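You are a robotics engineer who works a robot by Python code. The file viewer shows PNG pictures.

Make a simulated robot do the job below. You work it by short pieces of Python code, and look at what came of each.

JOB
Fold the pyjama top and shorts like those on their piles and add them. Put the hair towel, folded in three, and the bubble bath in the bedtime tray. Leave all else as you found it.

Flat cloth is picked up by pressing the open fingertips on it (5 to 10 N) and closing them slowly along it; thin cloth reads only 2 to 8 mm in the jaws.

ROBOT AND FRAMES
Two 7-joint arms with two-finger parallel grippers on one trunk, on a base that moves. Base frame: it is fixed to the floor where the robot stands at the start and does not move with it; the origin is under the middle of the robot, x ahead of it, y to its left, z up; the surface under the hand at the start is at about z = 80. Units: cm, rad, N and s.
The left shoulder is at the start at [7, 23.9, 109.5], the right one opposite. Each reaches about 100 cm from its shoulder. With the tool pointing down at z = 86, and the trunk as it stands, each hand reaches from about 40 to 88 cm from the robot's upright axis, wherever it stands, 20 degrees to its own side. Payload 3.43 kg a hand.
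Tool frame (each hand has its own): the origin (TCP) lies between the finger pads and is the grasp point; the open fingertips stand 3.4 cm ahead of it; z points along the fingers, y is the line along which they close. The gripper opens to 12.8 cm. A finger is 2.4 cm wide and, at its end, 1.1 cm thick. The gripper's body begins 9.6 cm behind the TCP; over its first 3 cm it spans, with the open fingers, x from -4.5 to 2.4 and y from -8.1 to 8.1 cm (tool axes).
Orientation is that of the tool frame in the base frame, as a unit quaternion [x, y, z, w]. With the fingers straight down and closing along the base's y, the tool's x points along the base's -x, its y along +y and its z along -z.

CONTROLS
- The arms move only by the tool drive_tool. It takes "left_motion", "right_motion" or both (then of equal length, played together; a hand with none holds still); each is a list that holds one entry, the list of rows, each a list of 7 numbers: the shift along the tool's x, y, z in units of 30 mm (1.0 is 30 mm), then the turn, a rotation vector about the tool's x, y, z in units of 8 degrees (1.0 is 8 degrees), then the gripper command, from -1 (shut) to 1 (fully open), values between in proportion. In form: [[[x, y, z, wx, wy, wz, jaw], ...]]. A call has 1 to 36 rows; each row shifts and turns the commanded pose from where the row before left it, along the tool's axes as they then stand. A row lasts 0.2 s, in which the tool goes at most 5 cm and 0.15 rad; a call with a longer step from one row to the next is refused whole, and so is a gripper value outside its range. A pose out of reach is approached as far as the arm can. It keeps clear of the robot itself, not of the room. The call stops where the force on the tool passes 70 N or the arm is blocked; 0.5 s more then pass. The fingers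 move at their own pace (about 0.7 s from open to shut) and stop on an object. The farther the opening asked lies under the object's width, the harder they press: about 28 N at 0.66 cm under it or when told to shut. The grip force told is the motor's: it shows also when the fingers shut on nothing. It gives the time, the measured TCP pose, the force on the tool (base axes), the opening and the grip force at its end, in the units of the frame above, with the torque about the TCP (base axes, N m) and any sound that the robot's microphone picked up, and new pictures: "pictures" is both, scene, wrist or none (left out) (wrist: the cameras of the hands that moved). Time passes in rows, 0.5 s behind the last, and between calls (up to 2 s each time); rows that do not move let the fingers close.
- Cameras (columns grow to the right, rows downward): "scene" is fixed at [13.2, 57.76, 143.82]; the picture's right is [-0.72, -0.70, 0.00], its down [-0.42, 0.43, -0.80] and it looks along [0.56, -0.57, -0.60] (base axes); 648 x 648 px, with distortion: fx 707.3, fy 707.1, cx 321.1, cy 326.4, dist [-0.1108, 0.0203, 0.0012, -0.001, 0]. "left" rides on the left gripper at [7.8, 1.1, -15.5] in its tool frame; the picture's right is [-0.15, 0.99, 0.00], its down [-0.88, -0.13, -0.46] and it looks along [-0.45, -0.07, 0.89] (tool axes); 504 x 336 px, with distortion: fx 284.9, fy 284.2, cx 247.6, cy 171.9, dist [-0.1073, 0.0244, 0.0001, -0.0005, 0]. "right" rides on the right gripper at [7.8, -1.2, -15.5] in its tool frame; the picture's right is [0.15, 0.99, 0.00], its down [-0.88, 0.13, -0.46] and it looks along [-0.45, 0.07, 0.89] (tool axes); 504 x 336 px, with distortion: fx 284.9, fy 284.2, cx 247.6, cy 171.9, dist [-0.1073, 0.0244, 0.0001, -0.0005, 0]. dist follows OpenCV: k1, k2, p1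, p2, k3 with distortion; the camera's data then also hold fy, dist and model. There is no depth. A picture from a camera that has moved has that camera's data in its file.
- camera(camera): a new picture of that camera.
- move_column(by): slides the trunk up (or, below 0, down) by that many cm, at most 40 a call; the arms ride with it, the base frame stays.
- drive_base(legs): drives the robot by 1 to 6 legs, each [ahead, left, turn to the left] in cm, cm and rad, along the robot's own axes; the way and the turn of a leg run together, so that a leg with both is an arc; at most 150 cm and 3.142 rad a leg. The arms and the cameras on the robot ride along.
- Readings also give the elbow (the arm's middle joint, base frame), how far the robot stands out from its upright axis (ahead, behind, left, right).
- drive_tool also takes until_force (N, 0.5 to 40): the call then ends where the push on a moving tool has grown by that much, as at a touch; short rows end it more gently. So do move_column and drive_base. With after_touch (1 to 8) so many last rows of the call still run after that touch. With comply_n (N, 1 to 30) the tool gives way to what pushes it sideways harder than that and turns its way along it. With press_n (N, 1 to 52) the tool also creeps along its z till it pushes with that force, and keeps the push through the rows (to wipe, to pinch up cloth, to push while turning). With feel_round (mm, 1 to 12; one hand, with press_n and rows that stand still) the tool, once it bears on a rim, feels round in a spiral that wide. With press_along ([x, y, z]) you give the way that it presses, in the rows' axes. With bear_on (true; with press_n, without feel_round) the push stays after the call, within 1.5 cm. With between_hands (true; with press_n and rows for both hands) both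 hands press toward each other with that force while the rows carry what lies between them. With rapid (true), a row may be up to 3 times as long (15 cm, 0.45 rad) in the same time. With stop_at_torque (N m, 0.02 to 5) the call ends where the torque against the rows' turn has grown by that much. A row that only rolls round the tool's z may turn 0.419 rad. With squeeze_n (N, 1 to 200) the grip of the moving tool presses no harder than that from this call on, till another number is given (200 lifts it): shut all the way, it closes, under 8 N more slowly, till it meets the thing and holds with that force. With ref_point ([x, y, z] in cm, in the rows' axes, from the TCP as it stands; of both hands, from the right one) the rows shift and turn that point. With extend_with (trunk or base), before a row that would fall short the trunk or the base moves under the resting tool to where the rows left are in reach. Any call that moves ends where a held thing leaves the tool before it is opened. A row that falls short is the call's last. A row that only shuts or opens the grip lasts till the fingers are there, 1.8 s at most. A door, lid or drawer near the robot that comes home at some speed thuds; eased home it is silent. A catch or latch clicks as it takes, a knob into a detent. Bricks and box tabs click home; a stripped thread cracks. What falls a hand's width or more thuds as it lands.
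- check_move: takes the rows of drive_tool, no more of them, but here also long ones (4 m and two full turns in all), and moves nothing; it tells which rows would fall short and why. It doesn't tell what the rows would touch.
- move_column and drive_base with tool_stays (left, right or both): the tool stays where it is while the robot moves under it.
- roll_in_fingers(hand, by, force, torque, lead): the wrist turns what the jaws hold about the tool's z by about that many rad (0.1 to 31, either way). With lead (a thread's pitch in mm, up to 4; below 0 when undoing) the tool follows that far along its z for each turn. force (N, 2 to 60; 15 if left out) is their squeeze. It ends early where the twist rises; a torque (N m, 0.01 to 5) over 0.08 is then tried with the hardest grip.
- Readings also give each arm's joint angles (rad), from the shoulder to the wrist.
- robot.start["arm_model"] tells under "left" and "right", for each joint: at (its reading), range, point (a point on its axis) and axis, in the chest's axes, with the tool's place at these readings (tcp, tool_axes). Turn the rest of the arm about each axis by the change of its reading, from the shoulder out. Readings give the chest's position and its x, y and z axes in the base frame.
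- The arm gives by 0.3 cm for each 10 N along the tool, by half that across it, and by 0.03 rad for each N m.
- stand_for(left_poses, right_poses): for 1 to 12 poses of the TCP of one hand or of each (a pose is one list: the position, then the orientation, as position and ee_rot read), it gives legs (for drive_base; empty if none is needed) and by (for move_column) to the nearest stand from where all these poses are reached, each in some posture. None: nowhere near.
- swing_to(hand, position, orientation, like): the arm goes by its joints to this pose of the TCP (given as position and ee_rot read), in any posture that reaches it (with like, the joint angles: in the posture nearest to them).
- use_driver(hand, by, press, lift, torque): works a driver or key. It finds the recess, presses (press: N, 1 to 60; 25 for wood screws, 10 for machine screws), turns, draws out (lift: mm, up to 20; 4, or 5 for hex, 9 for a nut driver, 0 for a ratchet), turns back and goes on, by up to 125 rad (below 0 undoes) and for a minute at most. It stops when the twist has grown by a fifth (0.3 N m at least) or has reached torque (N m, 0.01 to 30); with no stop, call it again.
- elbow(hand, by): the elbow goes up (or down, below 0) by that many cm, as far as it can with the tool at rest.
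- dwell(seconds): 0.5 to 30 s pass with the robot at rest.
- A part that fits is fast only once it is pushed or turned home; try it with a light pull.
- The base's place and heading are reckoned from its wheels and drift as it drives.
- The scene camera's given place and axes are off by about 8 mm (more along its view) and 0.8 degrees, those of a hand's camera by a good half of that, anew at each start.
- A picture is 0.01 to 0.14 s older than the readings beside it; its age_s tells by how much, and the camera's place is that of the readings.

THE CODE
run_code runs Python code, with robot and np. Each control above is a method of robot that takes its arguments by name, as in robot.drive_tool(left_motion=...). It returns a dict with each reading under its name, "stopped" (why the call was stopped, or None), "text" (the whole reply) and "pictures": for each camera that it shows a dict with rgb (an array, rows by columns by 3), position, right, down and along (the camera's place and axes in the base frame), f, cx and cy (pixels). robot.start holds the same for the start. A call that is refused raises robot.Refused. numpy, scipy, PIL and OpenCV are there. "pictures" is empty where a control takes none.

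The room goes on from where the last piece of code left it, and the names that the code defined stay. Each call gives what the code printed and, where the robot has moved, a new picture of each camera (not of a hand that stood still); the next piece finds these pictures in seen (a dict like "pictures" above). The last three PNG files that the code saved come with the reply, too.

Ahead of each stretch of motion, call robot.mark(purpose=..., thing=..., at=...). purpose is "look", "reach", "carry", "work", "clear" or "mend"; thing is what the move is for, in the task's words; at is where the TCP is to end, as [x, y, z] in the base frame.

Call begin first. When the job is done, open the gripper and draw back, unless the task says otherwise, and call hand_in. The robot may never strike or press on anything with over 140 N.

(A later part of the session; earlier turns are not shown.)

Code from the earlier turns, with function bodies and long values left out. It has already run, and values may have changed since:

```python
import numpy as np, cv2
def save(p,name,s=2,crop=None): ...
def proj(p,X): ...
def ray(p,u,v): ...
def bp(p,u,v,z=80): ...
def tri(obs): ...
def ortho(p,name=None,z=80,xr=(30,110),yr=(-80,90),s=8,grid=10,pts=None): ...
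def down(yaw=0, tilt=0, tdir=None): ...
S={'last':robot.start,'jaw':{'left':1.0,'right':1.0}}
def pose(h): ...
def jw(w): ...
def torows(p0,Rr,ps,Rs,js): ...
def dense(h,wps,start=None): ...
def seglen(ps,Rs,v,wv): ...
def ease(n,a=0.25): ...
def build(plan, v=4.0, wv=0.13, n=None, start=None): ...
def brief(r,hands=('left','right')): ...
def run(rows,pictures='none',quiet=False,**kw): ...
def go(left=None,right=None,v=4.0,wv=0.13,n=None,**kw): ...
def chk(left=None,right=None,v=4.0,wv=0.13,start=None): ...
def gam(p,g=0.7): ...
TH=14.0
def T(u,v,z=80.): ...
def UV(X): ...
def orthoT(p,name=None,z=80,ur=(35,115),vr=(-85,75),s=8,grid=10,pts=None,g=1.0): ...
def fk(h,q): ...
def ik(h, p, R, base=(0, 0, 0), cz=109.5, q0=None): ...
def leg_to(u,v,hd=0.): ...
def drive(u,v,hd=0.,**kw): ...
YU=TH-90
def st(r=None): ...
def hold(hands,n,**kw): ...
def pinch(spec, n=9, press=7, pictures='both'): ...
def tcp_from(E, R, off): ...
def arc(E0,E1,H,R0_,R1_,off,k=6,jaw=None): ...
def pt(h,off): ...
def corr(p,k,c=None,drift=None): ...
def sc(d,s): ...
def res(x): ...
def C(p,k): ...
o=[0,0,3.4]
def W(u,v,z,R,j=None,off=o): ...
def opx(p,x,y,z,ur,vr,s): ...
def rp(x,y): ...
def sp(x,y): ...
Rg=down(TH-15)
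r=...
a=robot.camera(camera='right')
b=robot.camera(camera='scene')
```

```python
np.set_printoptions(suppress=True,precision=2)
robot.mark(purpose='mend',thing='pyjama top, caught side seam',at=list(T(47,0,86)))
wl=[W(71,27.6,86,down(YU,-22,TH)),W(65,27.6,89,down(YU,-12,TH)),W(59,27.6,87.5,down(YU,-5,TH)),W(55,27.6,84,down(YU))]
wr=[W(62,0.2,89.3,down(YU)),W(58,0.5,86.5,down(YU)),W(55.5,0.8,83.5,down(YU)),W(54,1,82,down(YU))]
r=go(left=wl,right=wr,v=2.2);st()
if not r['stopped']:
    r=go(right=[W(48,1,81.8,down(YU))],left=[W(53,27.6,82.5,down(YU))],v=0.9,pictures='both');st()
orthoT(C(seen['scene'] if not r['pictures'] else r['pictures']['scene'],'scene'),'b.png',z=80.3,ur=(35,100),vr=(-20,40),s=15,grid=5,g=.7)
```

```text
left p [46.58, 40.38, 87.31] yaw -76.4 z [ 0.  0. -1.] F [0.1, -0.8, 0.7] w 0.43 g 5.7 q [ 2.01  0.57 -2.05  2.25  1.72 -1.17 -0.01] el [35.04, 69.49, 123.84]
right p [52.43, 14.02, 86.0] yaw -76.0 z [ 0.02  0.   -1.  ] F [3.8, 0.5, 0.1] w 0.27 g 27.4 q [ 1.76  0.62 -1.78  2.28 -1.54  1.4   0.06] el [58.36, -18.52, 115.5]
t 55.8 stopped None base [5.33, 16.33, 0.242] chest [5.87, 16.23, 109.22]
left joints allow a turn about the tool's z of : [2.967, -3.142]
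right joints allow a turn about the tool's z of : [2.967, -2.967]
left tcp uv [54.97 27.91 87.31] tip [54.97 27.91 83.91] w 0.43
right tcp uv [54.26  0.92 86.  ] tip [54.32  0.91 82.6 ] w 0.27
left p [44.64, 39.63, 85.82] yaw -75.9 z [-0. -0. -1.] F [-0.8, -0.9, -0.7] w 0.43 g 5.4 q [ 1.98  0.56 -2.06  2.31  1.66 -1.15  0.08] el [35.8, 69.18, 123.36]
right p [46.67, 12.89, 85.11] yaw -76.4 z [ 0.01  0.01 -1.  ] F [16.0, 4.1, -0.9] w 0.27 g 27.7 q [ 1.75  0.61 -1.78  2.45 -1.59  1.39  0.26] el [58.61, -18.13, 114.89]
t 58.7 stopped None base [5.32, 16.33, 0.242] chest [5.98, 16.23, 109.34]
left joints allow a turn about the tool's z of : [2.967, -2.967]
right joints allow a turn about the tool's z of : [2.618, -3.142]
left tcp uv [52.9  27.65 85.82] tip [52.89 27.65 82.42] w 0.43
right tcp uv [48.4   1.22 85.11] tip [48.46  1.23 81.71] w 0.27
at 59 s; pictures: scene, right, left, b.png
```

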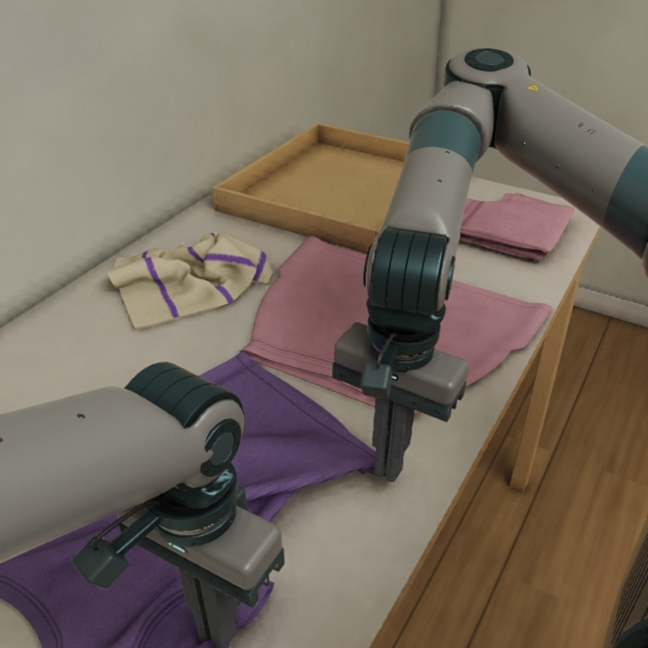

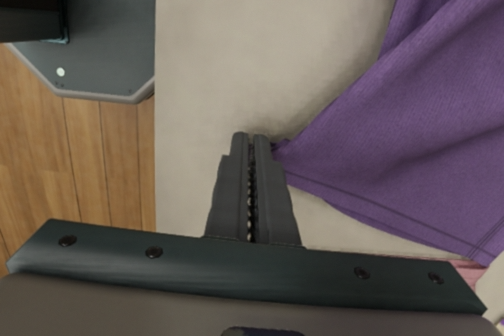

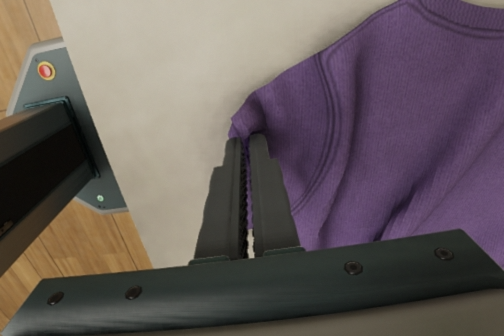

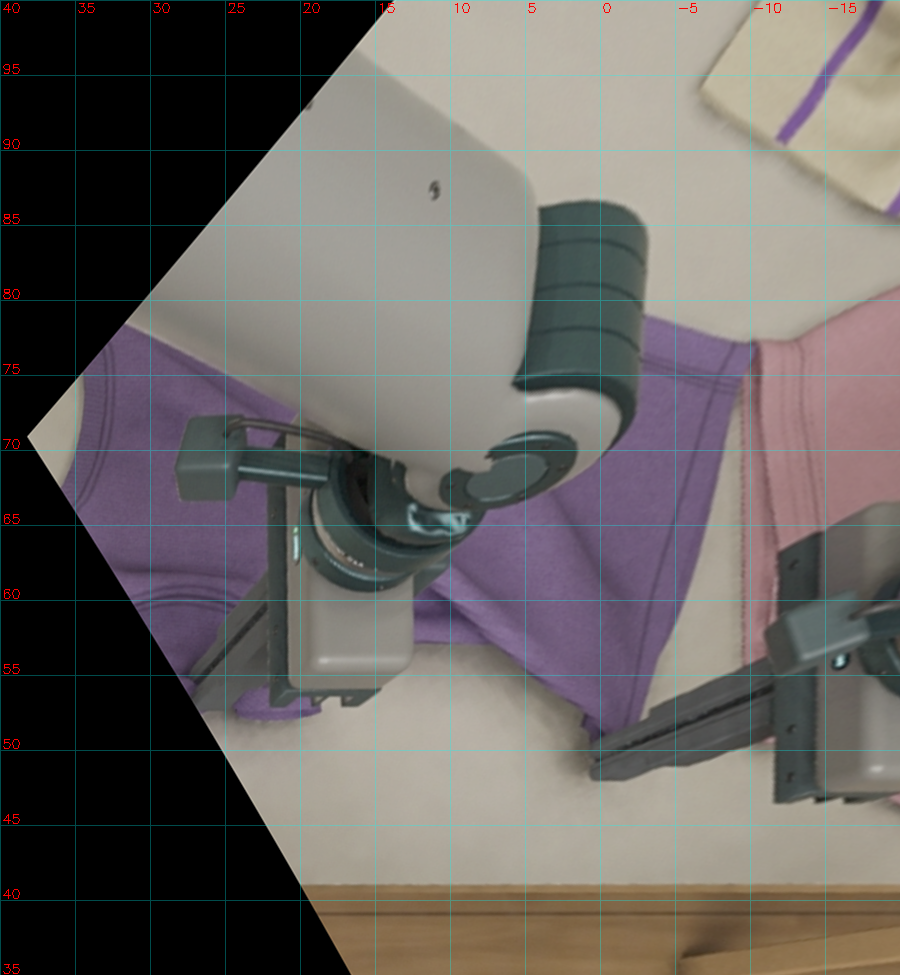

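```python
robot.mark(purpose='mend',thing='pyjama top, caught side seam',at=list(T(28,5,85)))
r=robot.drive_base(legs=[[-21,4,0]],until_force=10);S['last']=r;brief(r);st()
orthoT(C(r['pictures']['scene'],'scene'),'b.png',z=80.3,ur=(20,85),vr=(-20,40),s=15,grid=5,g=.7)
```

```text
left p [24.97, 38.61, 85.91] yaw -75.9 z [ 0.  0. -1.] F [0.1, -0.2, 0.6] w 0.43 g 5.7 q [ 1.99  0.56 -2.06  2.31  1.66 -1.15  0.09] el [16.38, 68.61, 123.14]
right p [27.32, 12.13, 85.23] yaw -76.4 z [ 0.02  0.01 -1.  ] F [0.2, 0.4, 0.2] w 0.14 g 28.3 q [ 1.75  0.61 -1.78  2.45 -1.59  1.39  0.25] el [39.0, -19.04, 115.03]
t 64.1 stopped stopped in leg 1: the force on the tool changed by as much as was asked; the commanded pose now lies on the row's line, as far along as the tool got base [-14.27, 15.19, 0.245] chest [-13.72, 15.49, 109.27]
stopped in leg 1 : the force on the tool changed by as much as was asked; the commanded pose now lies on the row's line, as far along as the tool got
left tcp uv [33.57 31.42 85.91] tip [33.58 31.43 82.51] w 0.43
right tcp uv [29.44  5.16 85.23] tip [29.51  5.17 81.83] w 0.14
at 64 s; pictures: scene, right, left, b.png
```

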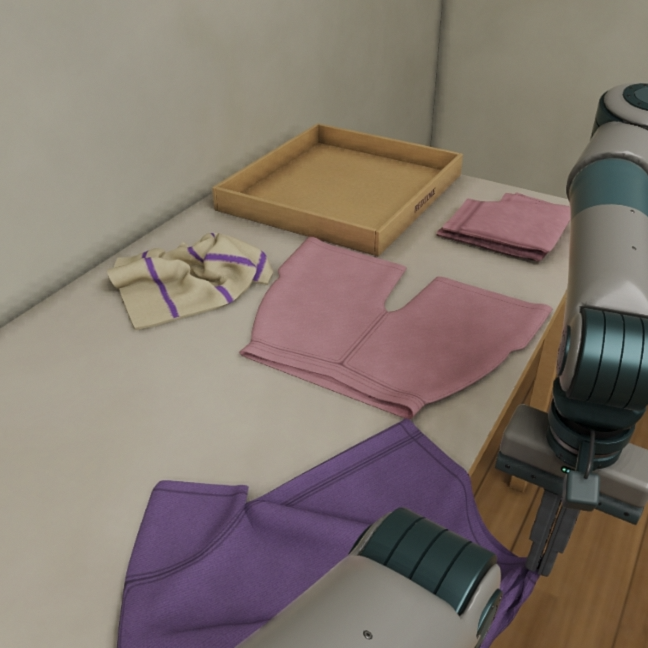

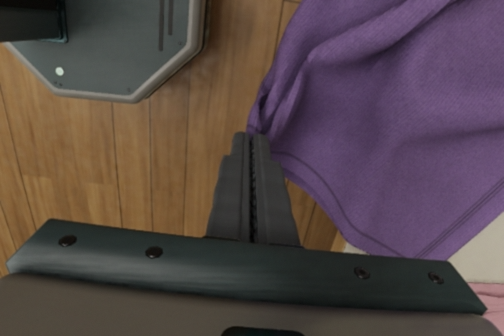

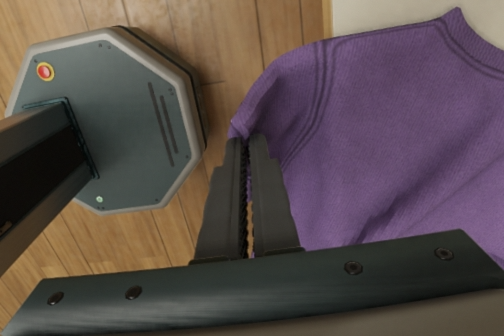

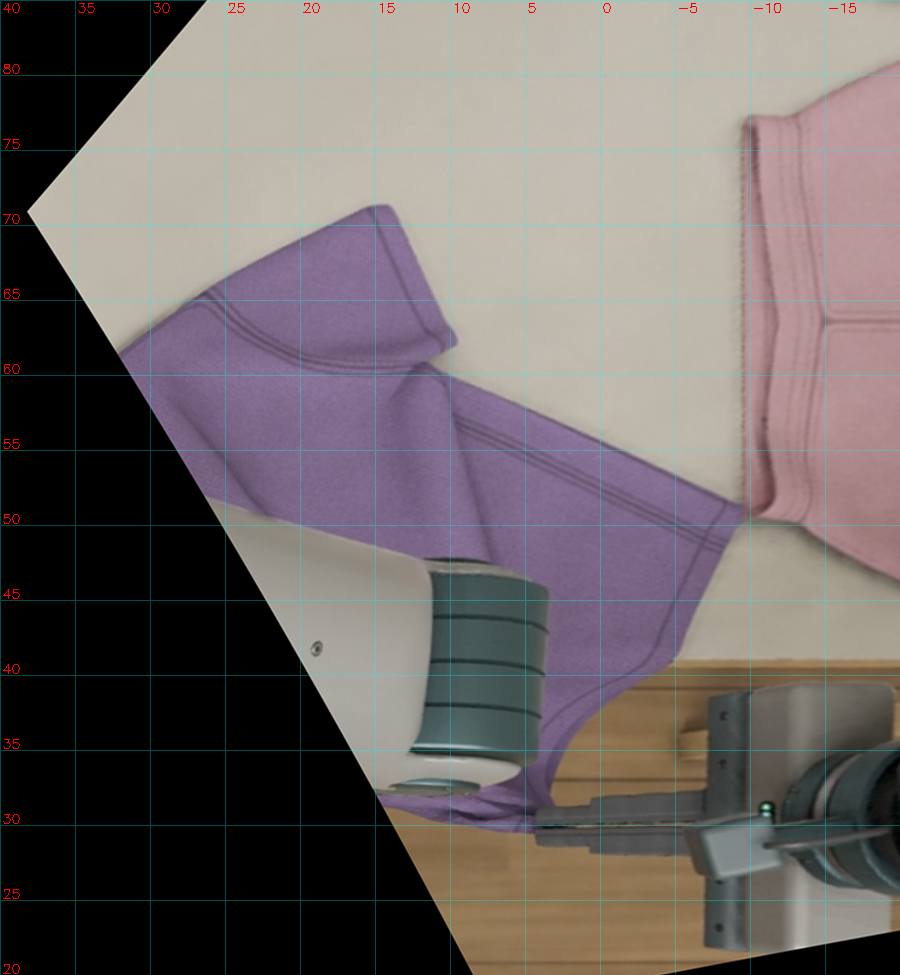

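```python
robot.mark(purpose='mend',thing='pyjama top, lay flat again',at=list(pose('left')[0]))
r=drive(-3,10,tool_stays='both');st()
S6=r['pictures']['scene']
orthoT(C(S6,'scene'),'b.png',z=80.4,ur=(25,85),vr=(-20,40),s=15,grid=5,g=.7)
```

```text
left p [24.98, 38.44, 85.84] yaw -75.8 z [ 0.  0. -1.] F [1.1, 0.6, 1.2] w 0.43 g 5.6 q [ 2.02  0.73 -2.1   2.5   1.59 -1.18  0.12] el [17.25, 68.57, 122.39]
right p [27.24, 11.87, 85.35] yaw -76.4 z [ 0.02  0.01 -1.  ] F [-0.4, 0.9, -0.1] w 0.14 g 27.9 q [ 1.72  0.39 -1.74  2.51 -1.6   1.4   0.54] el [46.8, -14.66, 115.19]
t 66.7 stopped None base [-8.16, 10.57, 0.242] chest [-7.45, 10.86, 109.37]
cut short : leg 1
base uv [-5.36 12.23  0.  ] -0.1344213578340785 [55.3, 29.9, 58.6, 45.2]
left tcp uv [33.54 31.25 85.84] tip [33.55 31.26 82.44] w 0.43
right tcp uv [29.3   4.93 85.35] tip [29.37  4.93 81.95] w 0.14
at 67 s; pictures: scene, b.png
```

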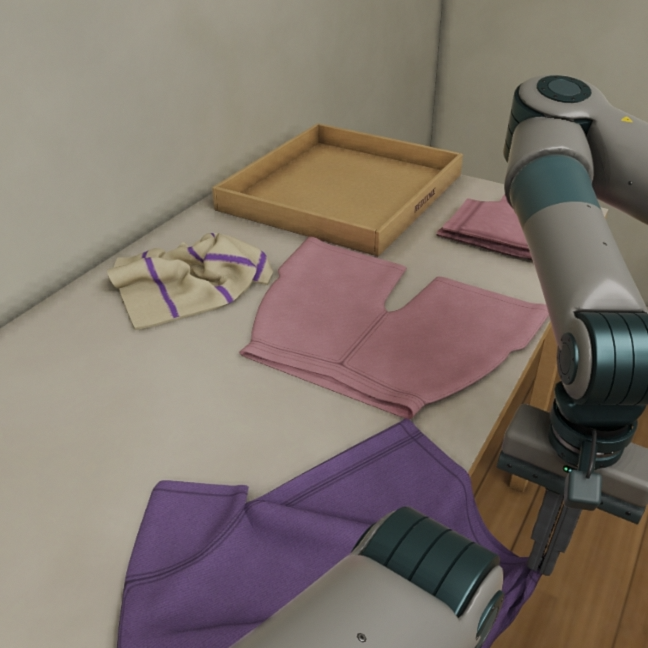

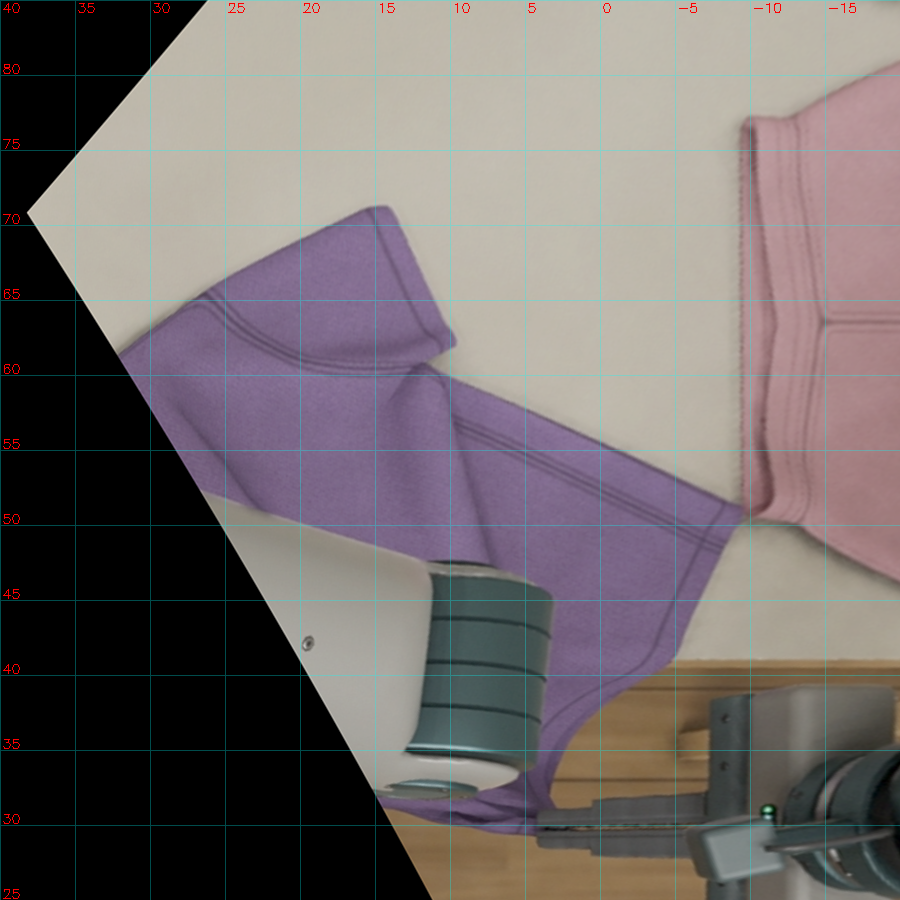

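```python
robot.mark(purpose='mend',thing='pyjama top, far sleeve',at=list(T(67.7,16,83.7)))
r=go(left=[W(33.8,31.3,82.5,down(YU),jw(3))],n=4,quiet=True)
wl=[W(37,30.5,88,down(YU),jw(4)),W(52,24,91,down(YU-18)),W(67.7,16,86.5,down(YU-33))]
r=go(left=wl,pictures='both');st()
L7=r['pictures']['left'];S7=r['pictures']['scene']
orthoT(C(L7,'left'),'a.png',z=80.4,ur=(45,85),vr=(-5,35),s=22,grid=5,g=.7)
orthoT(C(S7,'scene'),'b.png',z=80.4,ur=(25,85),vr=(-20,40),s=15,grid=5,g=.7)
```

```text
left p [61.67, 31.87, 89.88] yaw -109.1 z [-0.   -0.01 -1.  ] F [0.1, 0.7, -0.7] w 4.02 g 0.0 q [ 1.8   0.17 -1.9   1.13  1.9  -1.41 -1.25] el [32.64, 49.74, 118.15]
t 71.5 stopped None base [-8.16, 10.57, 0.242] chest [-7.4, 10.79, 109.27]
left joints allow a turn about the tool's z of : [1.745, -4.538]
left tcp uv [67.55 16.   89.88] tip [67.54 15.99 86.48] w 4.02
right tcp uv [29.36  4.9  85.24] tip [29.42  4.91 81.84] w 0.14
at 72 s; pictures: scene, left, a.png, b.png
```

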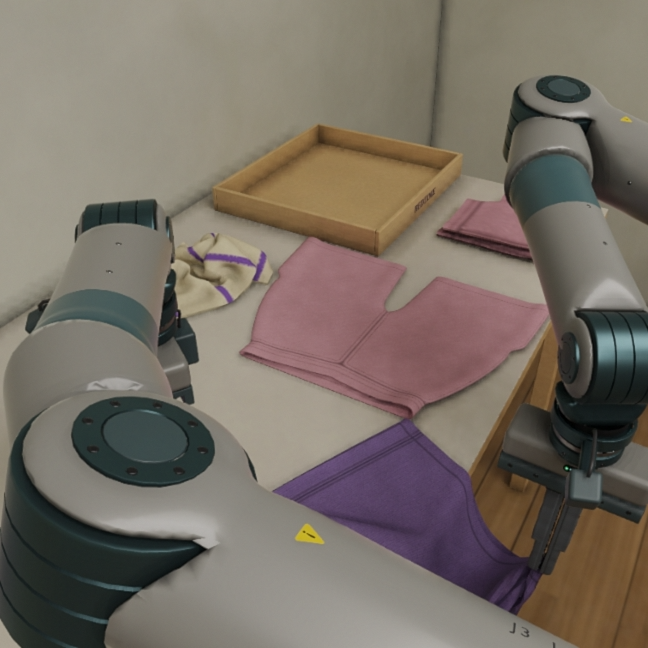

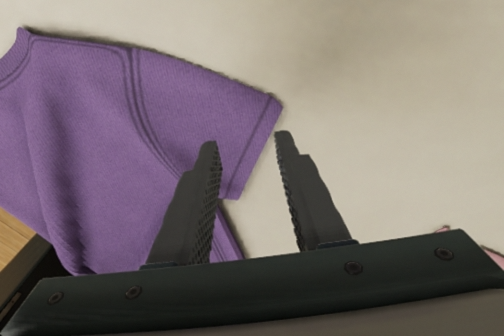

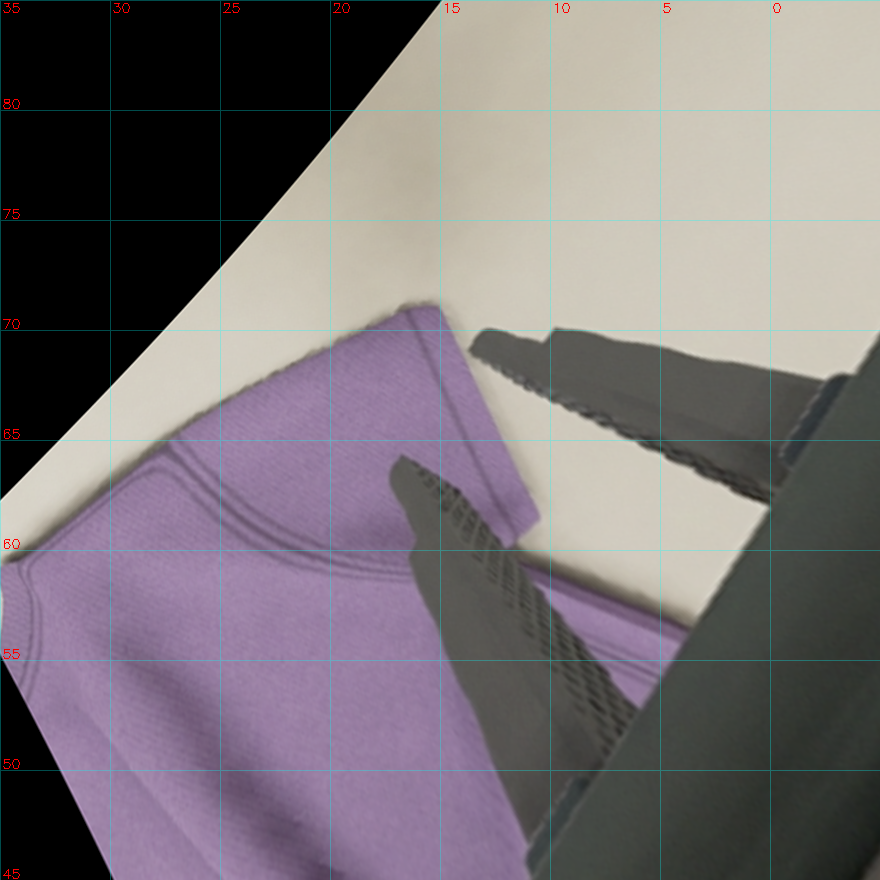

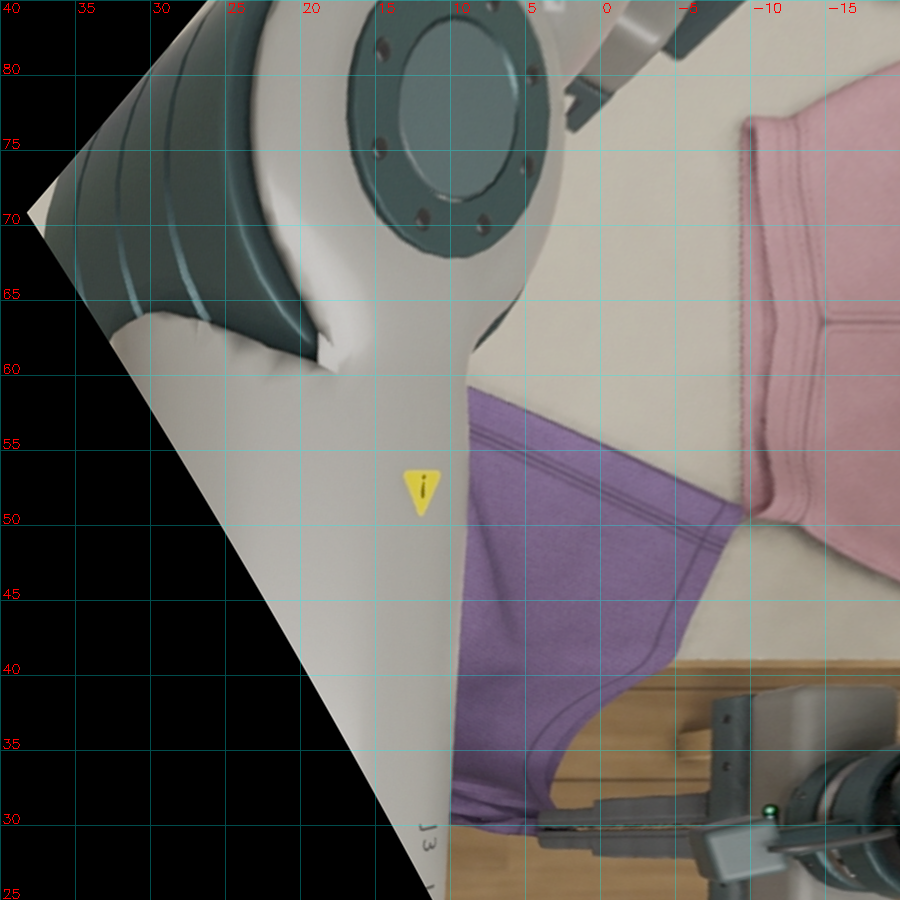

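```python
r=go(left=[W(67.3,17.6,83.5,down(YU-33)),W(67.3,17.6,80.8,down(YU-33))],quiet=True)
r=hold(['left'],5,press_n=6,quiet=True);st();print(r['left_contact_force'])
r=pinch({'left':-1},n=8,press=6)
save(gam(r['pictures']['left']),'a.png',4,(120,30,400,260))
```

```text
left tcp uv [67.45 17.66 83.61] tip [67.45 17.66 80.21] w 4.02
right tcp uv [29.34  4.9  85.22] tip [29.4   4.9  81.82] w 0.14
[0.6, -0.2, 7.6]
left p [59.57, 34.05, 83.76] yaw -109.0 z [ 0.  0. -1.] F [0.7, -1.3, 6.1] w 0.48 g 6.6 q [ 1.74  0.25 -1.94  1.26  1.83 -1.31 -1.19] el [31.91, 52.94, 115.06]
t 76.3 stopped None base [-8.16, 10.57, 0.242] chest [-7.35, 10.73, 109.53]
left_mean force : [1.11, -0.87, 6.22]
right_mean force : [-0.25, -0.03, -0.05]
left joints allow a turn about the tool's z of : [1.745, -4.363]
left tcp uv [66.04 18.63 83.76] tip [66.05 18.63 80.36] w 0.48
right tcp uv [29.36  4.89 85.23] tip [29.42  4.9  81.83] w 0.14
at 76 s; pictures: scene, left, a.png
```

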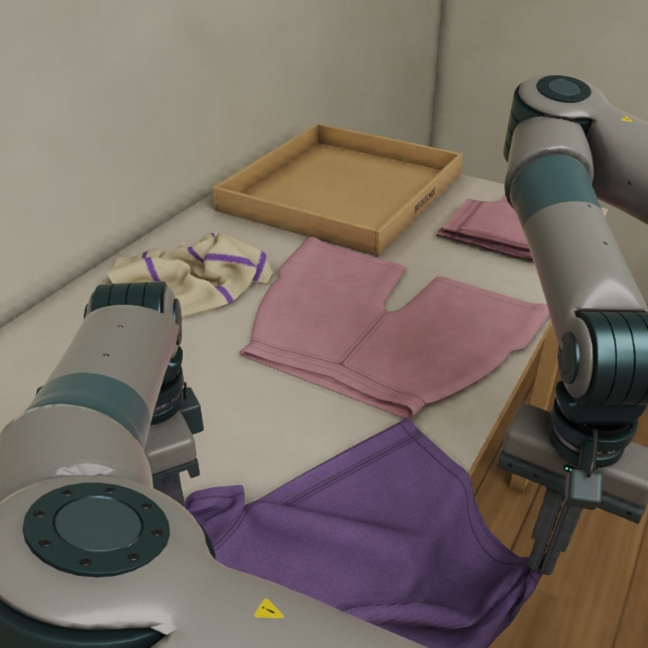

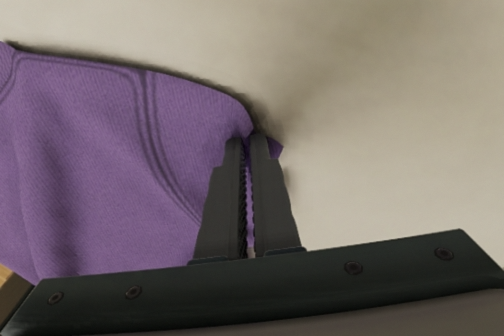

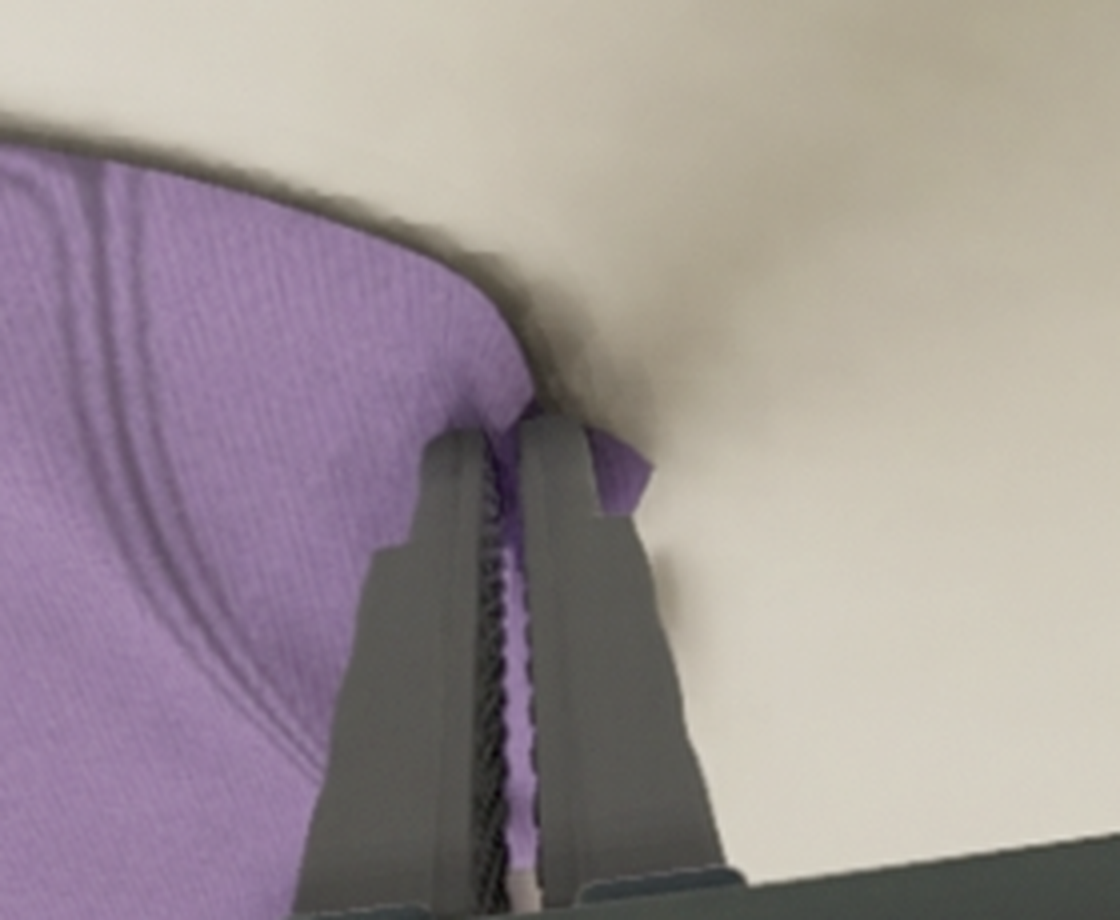

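```python
robot.mark(purpose='mend',thing='pyjama top, lay flat again',at=list(T(78,30,85)))
wl=[W(68,20.5,81.8,down(YU-28)),W(80,31,81.8,down(YU,15,TH))]
wr=[W(30.5,5,82.2,down(YU)),W(43.5,6,82.5,down(YU))]
c=chk(left=wl,right=wr,v=2)
if 'every row is in reach' in c['text']:
    r=go(left=wl,right=wr,v=2,pictures='both');st()
    orthoT(C(r['pictures']['scene'],'scene'),'b.png',z=80.4,ur=(25,90),vr=(-20,40),s=15,grid=5,g=.7)
```

```text
every row is in reach
left p [69.16, 49.3, 84.64] yaw -76.1 z [ 0.25  0.06 -0.97] F [0.0, -0.1, 0.0] w 0.46 g 6.0 q [ 1.71  0.33 -1.96  0.98  1.72 -1.15 -0.93] el [30.78, 56.08, 113.97]
right p [40.58, 16.3, 85.96] yaw -75.8 z [-0.  0. -1.] F [-0.7, -0.1, 0.4] w 0.14 g 27.5 q [ 1.71  0.45 -1.73  2.1  -1.51  1.42  0.06] el [47.0, -16.69, 114.7]
t 79.2 stopped None base [-8.16, 10.57, 0.242] chest [-7.31, 10.75, 109.32]
left joints allow a turn about the tool's z of : [1.92, -4.014]
right joints allow a turn about the tool's z of : [2.967, -2.967]
left tcp uv [79.03 31.1  84.64] tip [79.89 31.11 81.35] w 0.46
right tcp uv [43.32  6.   85.96] tip [43.31  6.   82.56] w 0.14
at 79 s; pictures: scene, right, left, b.png
```

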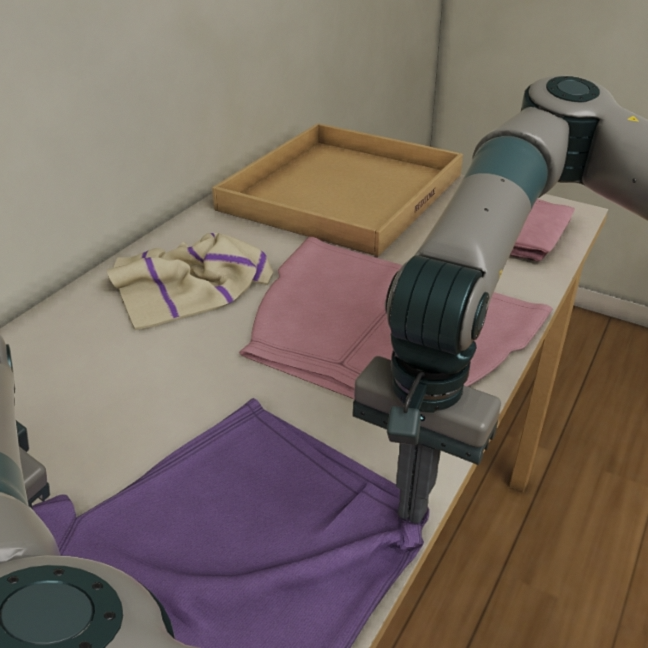

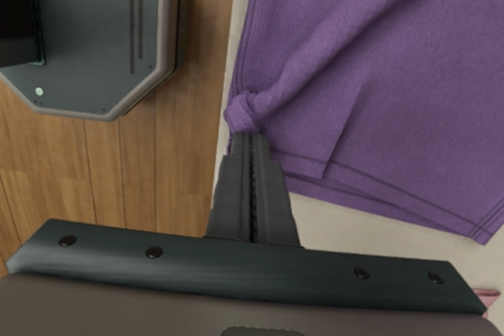

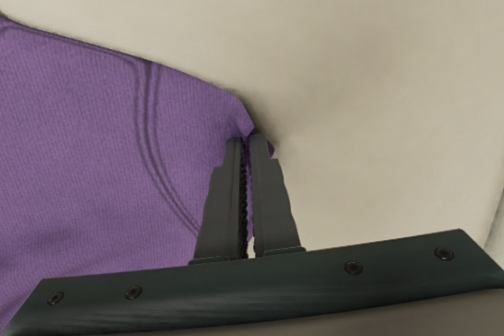

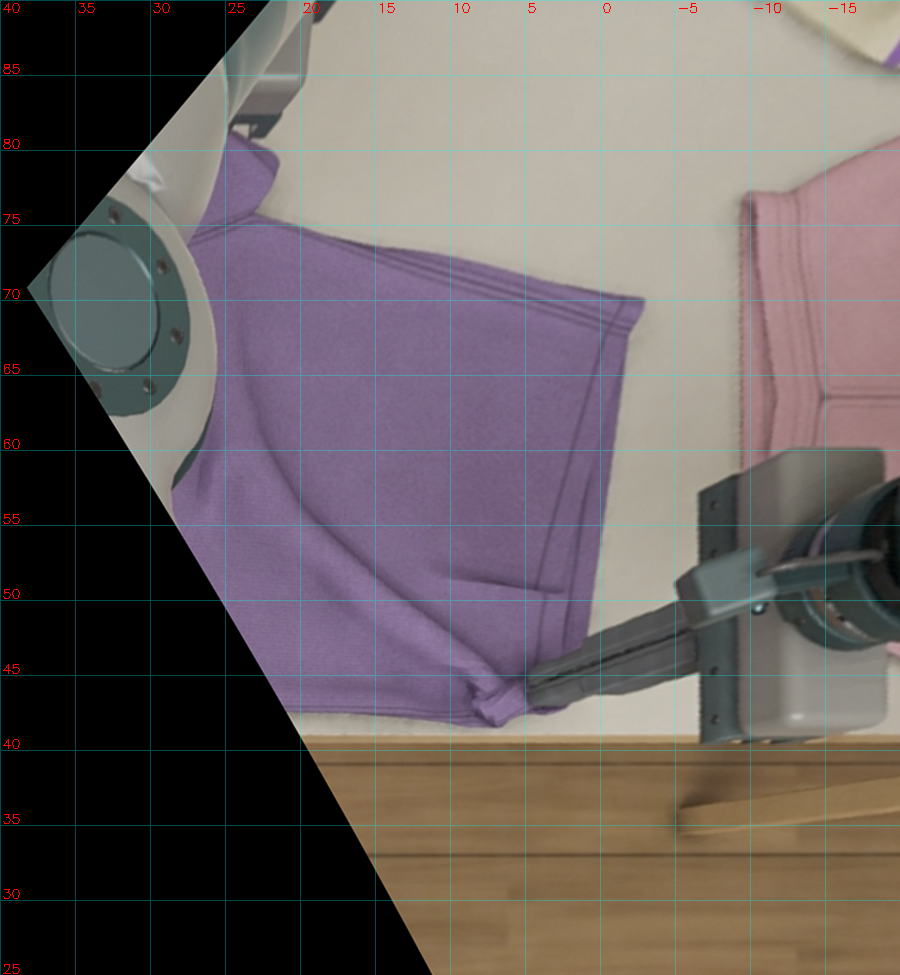

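```python
save(gam(seen['right'],.6),'a.png',8,(195,50,345,190));save(gam(seen['scene'],.6),'b.png',8,(330,470,460,600))
```

```text
at 79 s; pictures: a.png, b.png
```

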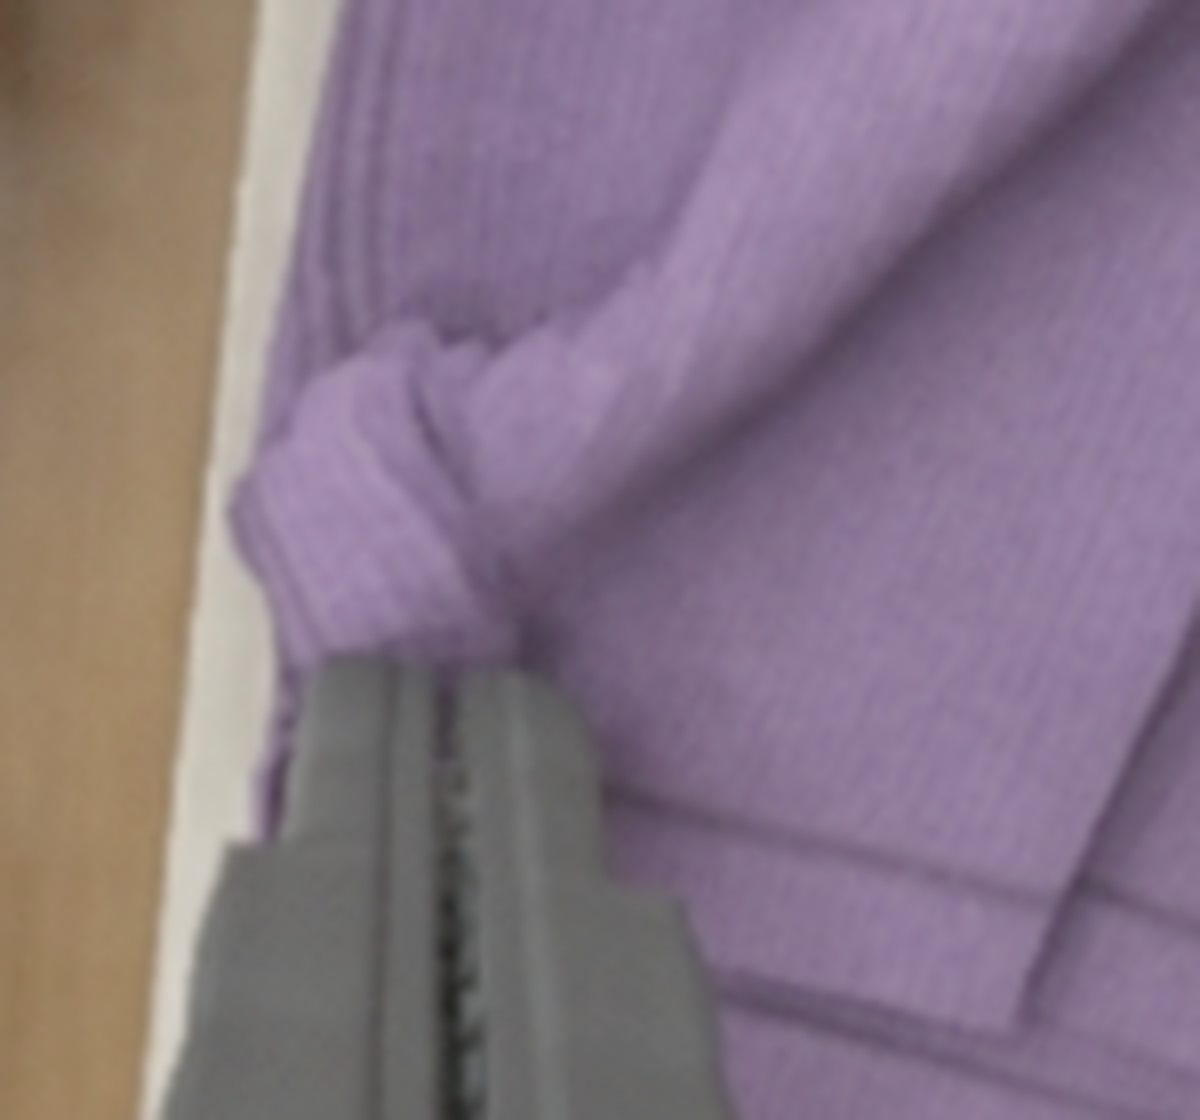

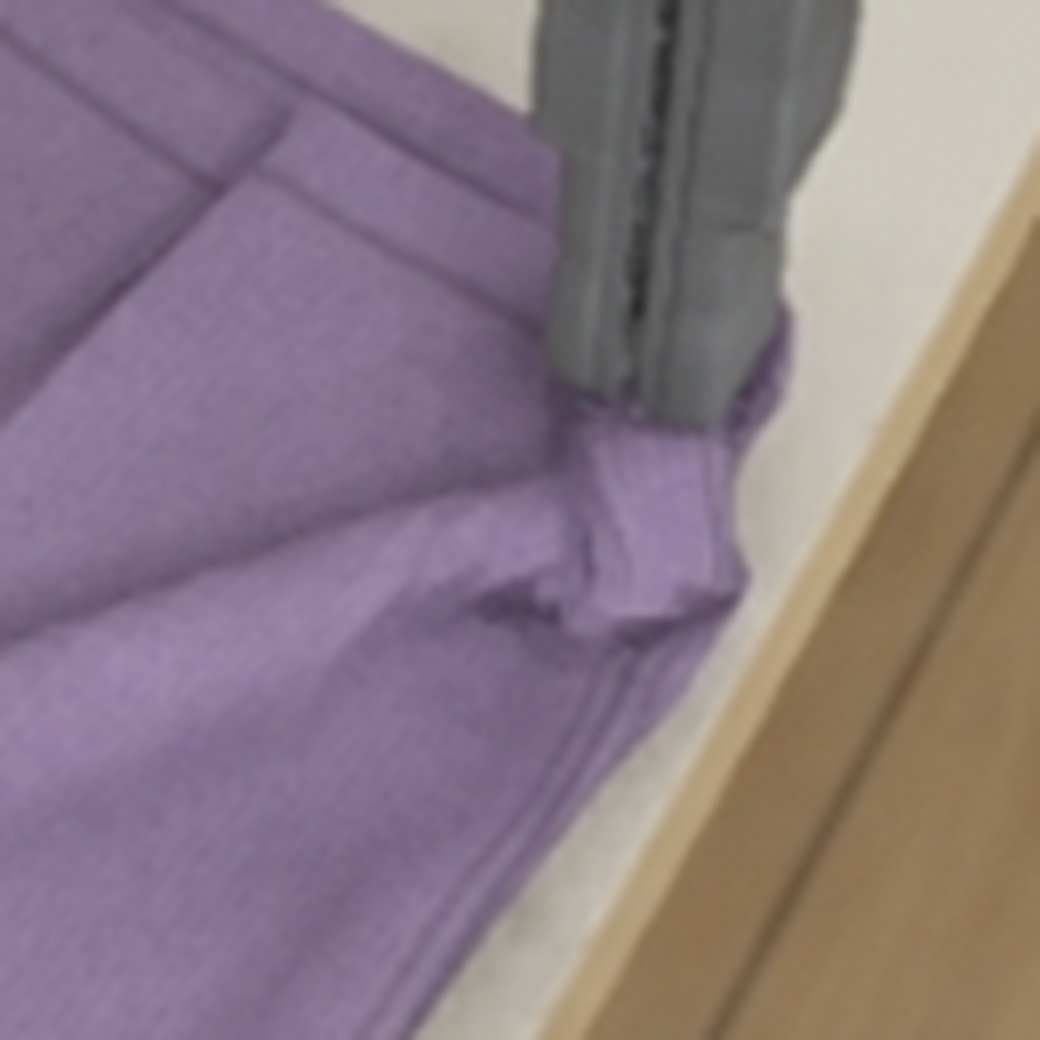

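```python
robot.mark(purpose='mend',thing='pyjama top, near hem corner',at=list(T(43,1.5,85)))
r=go(right=[W(43,1.5,81.8,down(YU))],v=1.2);
r=go(right=[W(43,1.3,82,down(YU),jw(2.5))],n=4,quiet=True)
robot.mark(purpose='reach',thing='pyjama top, far hem corner',at=list(T(68,1,84)))
r=go(right=[W(45,1,88,down(YU+5),jw(4)),W(66,1,89,down(TH-30),jw(5.5))],pictures='both');st()
S8=r['pictures']['scene'];R8=r['pictures']['right']
orthoT(C(S8,'scene'),'b.png',z=80.4,ur=(30,90),vr=(-15,40),s=16,grid=5,g=.7)
orthoT(C(R8,'right'),'a.png',z=80.4,ur=(50,85),vr=(-12,25),s=24,grid=5,g=.7)
save(gam(S8,.6),'c.png',8,(330,460,460,600))
```

```text
right p [41.37, 12.04, 85.27] yaw -76.2 z [ 0.01 -0.   -1.  ] F [0.1, -0.1, 0.3] w 0.14 g 27.9 q [ 1.71  0.55 -1.76  2.16 -1.54  1.41  0.02] el [46.4, -21.03, 114.27]
t 80.8 stopped None base [-8.16, 10.57, 0.242] chest [-7.27, 10.76, 109.52]
right joints allow a turn about the tool's z of : [2.967, -2.967]
right p [63.64, 17.09, 92.61] yaw -16.1 z [ 0.  0. -1.] F [0.2, 0.4, -0.9] w 5.44 g 0.1 q [ 1.72  0.36 -1.64  1.31 -1.43  1.59 -1.68] el [47.26, -12.9, 115.55]
t 84.9 stopped None base [-8.16, 10.57, 0.242] chest [-7.23, 10.79, 109.47]
right joints allow a turn about the tool's z of : [4.712, -1.222]
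left tcp uv [79.03 31.11 84.64] tip [79.9  31.12 81.35] w 0.46
right tcp uv [65.88  1.19 92.61] tip [65.88  1.19 89.21] w 5.44
at 85 s; pictures: scene, right, b.png, a.png, c.png
```

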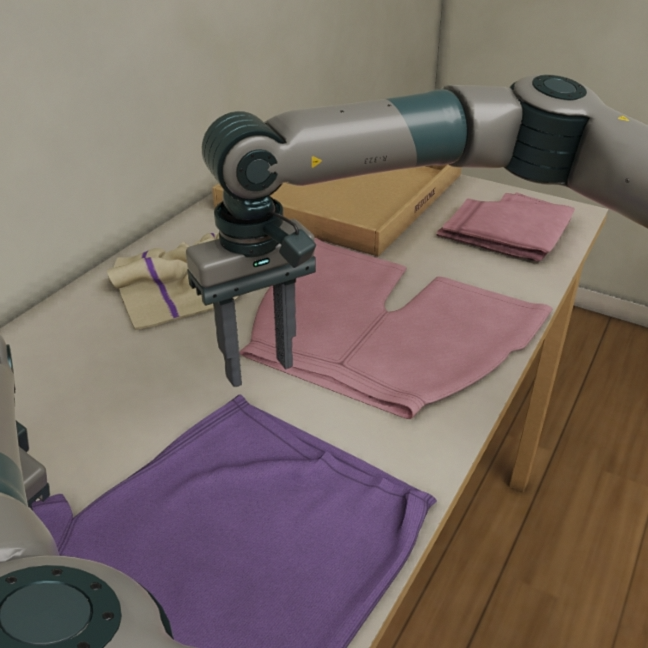

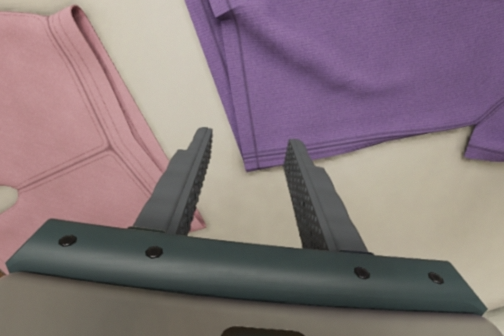

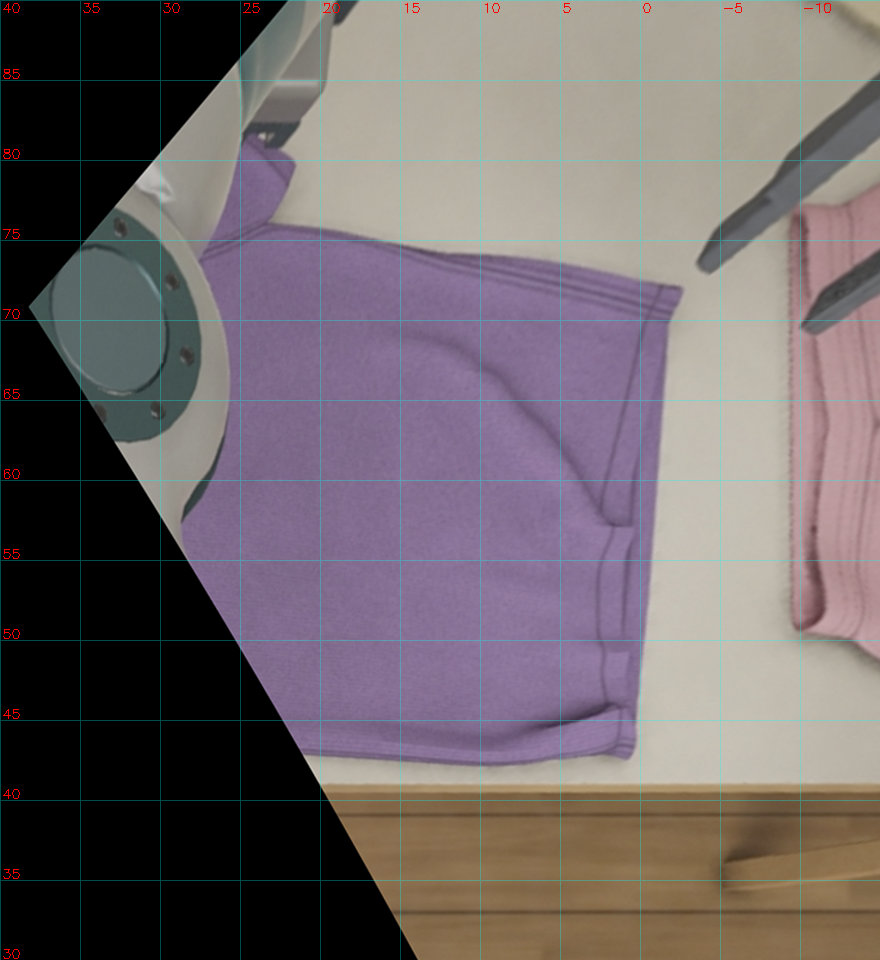

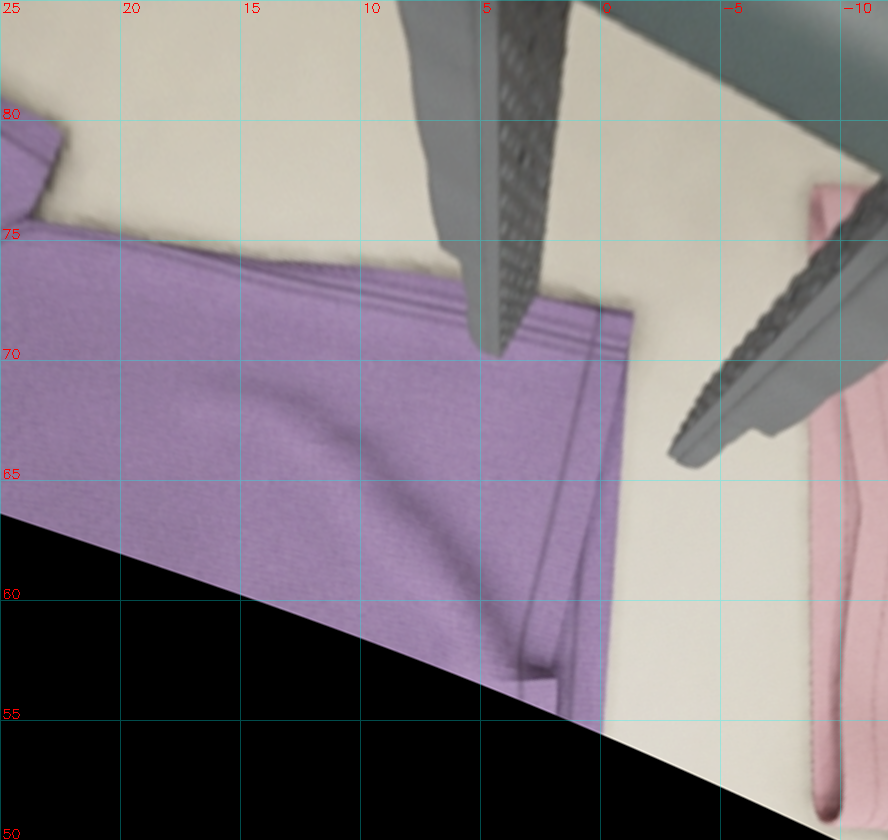

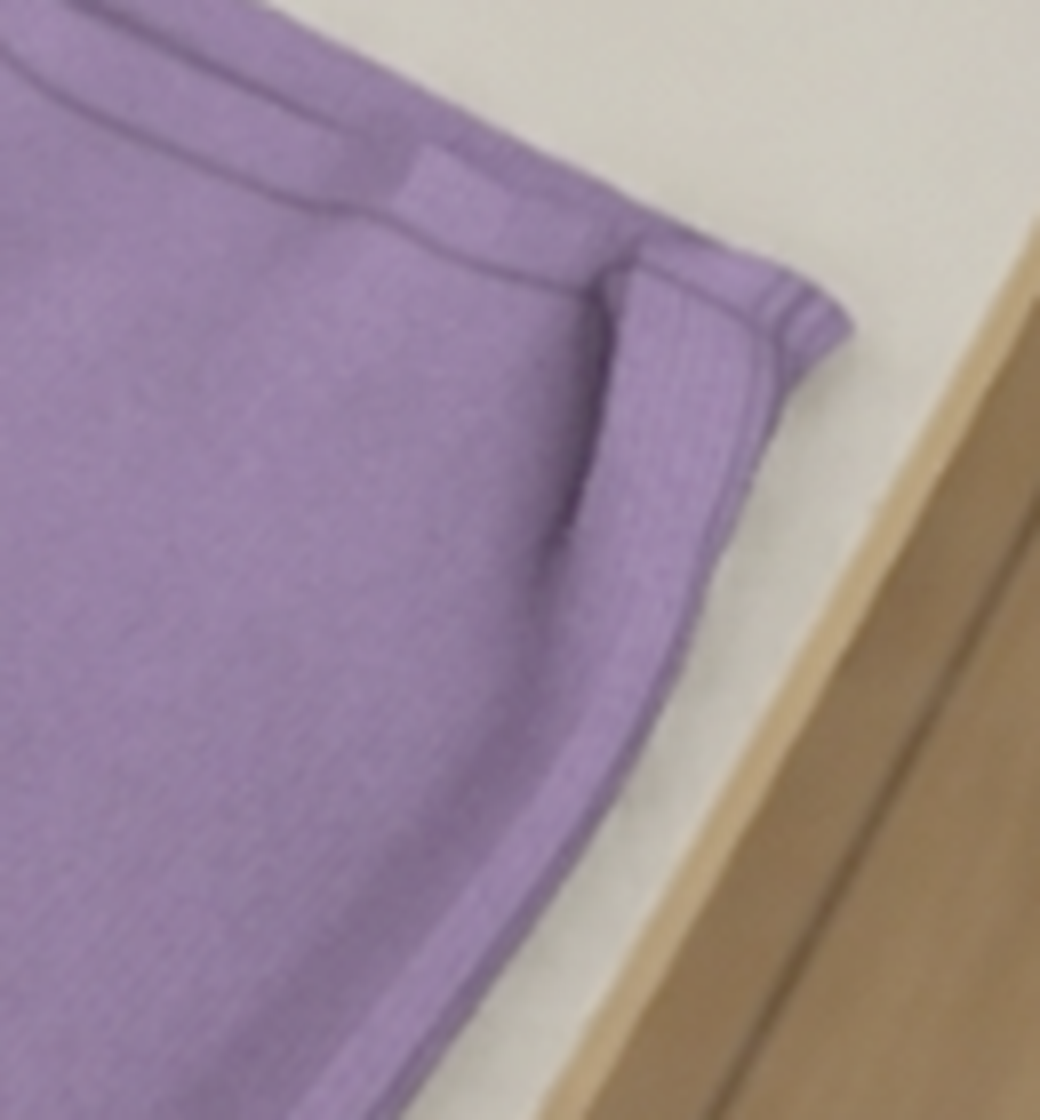

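```python
Rg=down(YU-8)
r=go(right=[W(69.8,0.9,83.5,down(YU-3),jw(3.4)),W(69.8,0.9,80.8,Rg,jw(3.4))],wv=.14,quiet=True)
r=hold(['right'],5,press_n=6,pictures='wrist',quiet=True);st();print(r['right_contact_force'])
save(gam(r['pictures']['right']),'b.png',4,(120,30,400,260))
r=pinch({'right':1},n=7,press=6)
save(gam(r['pictures']['right']),'a.png',4,(120,30,400,260))
```

```text
left tcp uv [79.01 31.14 84.63] tip [79.87 31.14 81.34] w 0.46
right tcp uv [69.84  0.97 83.69] tip [69.85  0.97 80.29] w 3.41
[-1.1, -0.5, 6.2]
right p [69.0, 17.92, 83.73] yaw -84.2 z [ 0.01  0.   -1.  ] F [-0.9, 0.0, 5.4] w 0.4 g 7.5 q [ 1.61  0.27 -1.71  1.03 -1.48  1.47 -0.67] el [47.57, -8.73, 110.32]
t 91.2 stopped None base [-8.16, 10.57, 0.242] chest [-7.32, 10.8, 109.47]
left_mean force : [-0.22, -0.34, -0.01]
right_mean force : [-1.96, -0.11, 6.14]
right joints allow a turn about the tool's z of : [3.665, -2.269]
left tcp uv [79.   31.13 84.66] tip [79.87 31.14 81.37] w 0.46
right tcp uv [71.29  0.7  83.73] tip [71.3   0.69 80.33] w 0.4
at 91 s; pictures: scene, right, b.png, a.png
```

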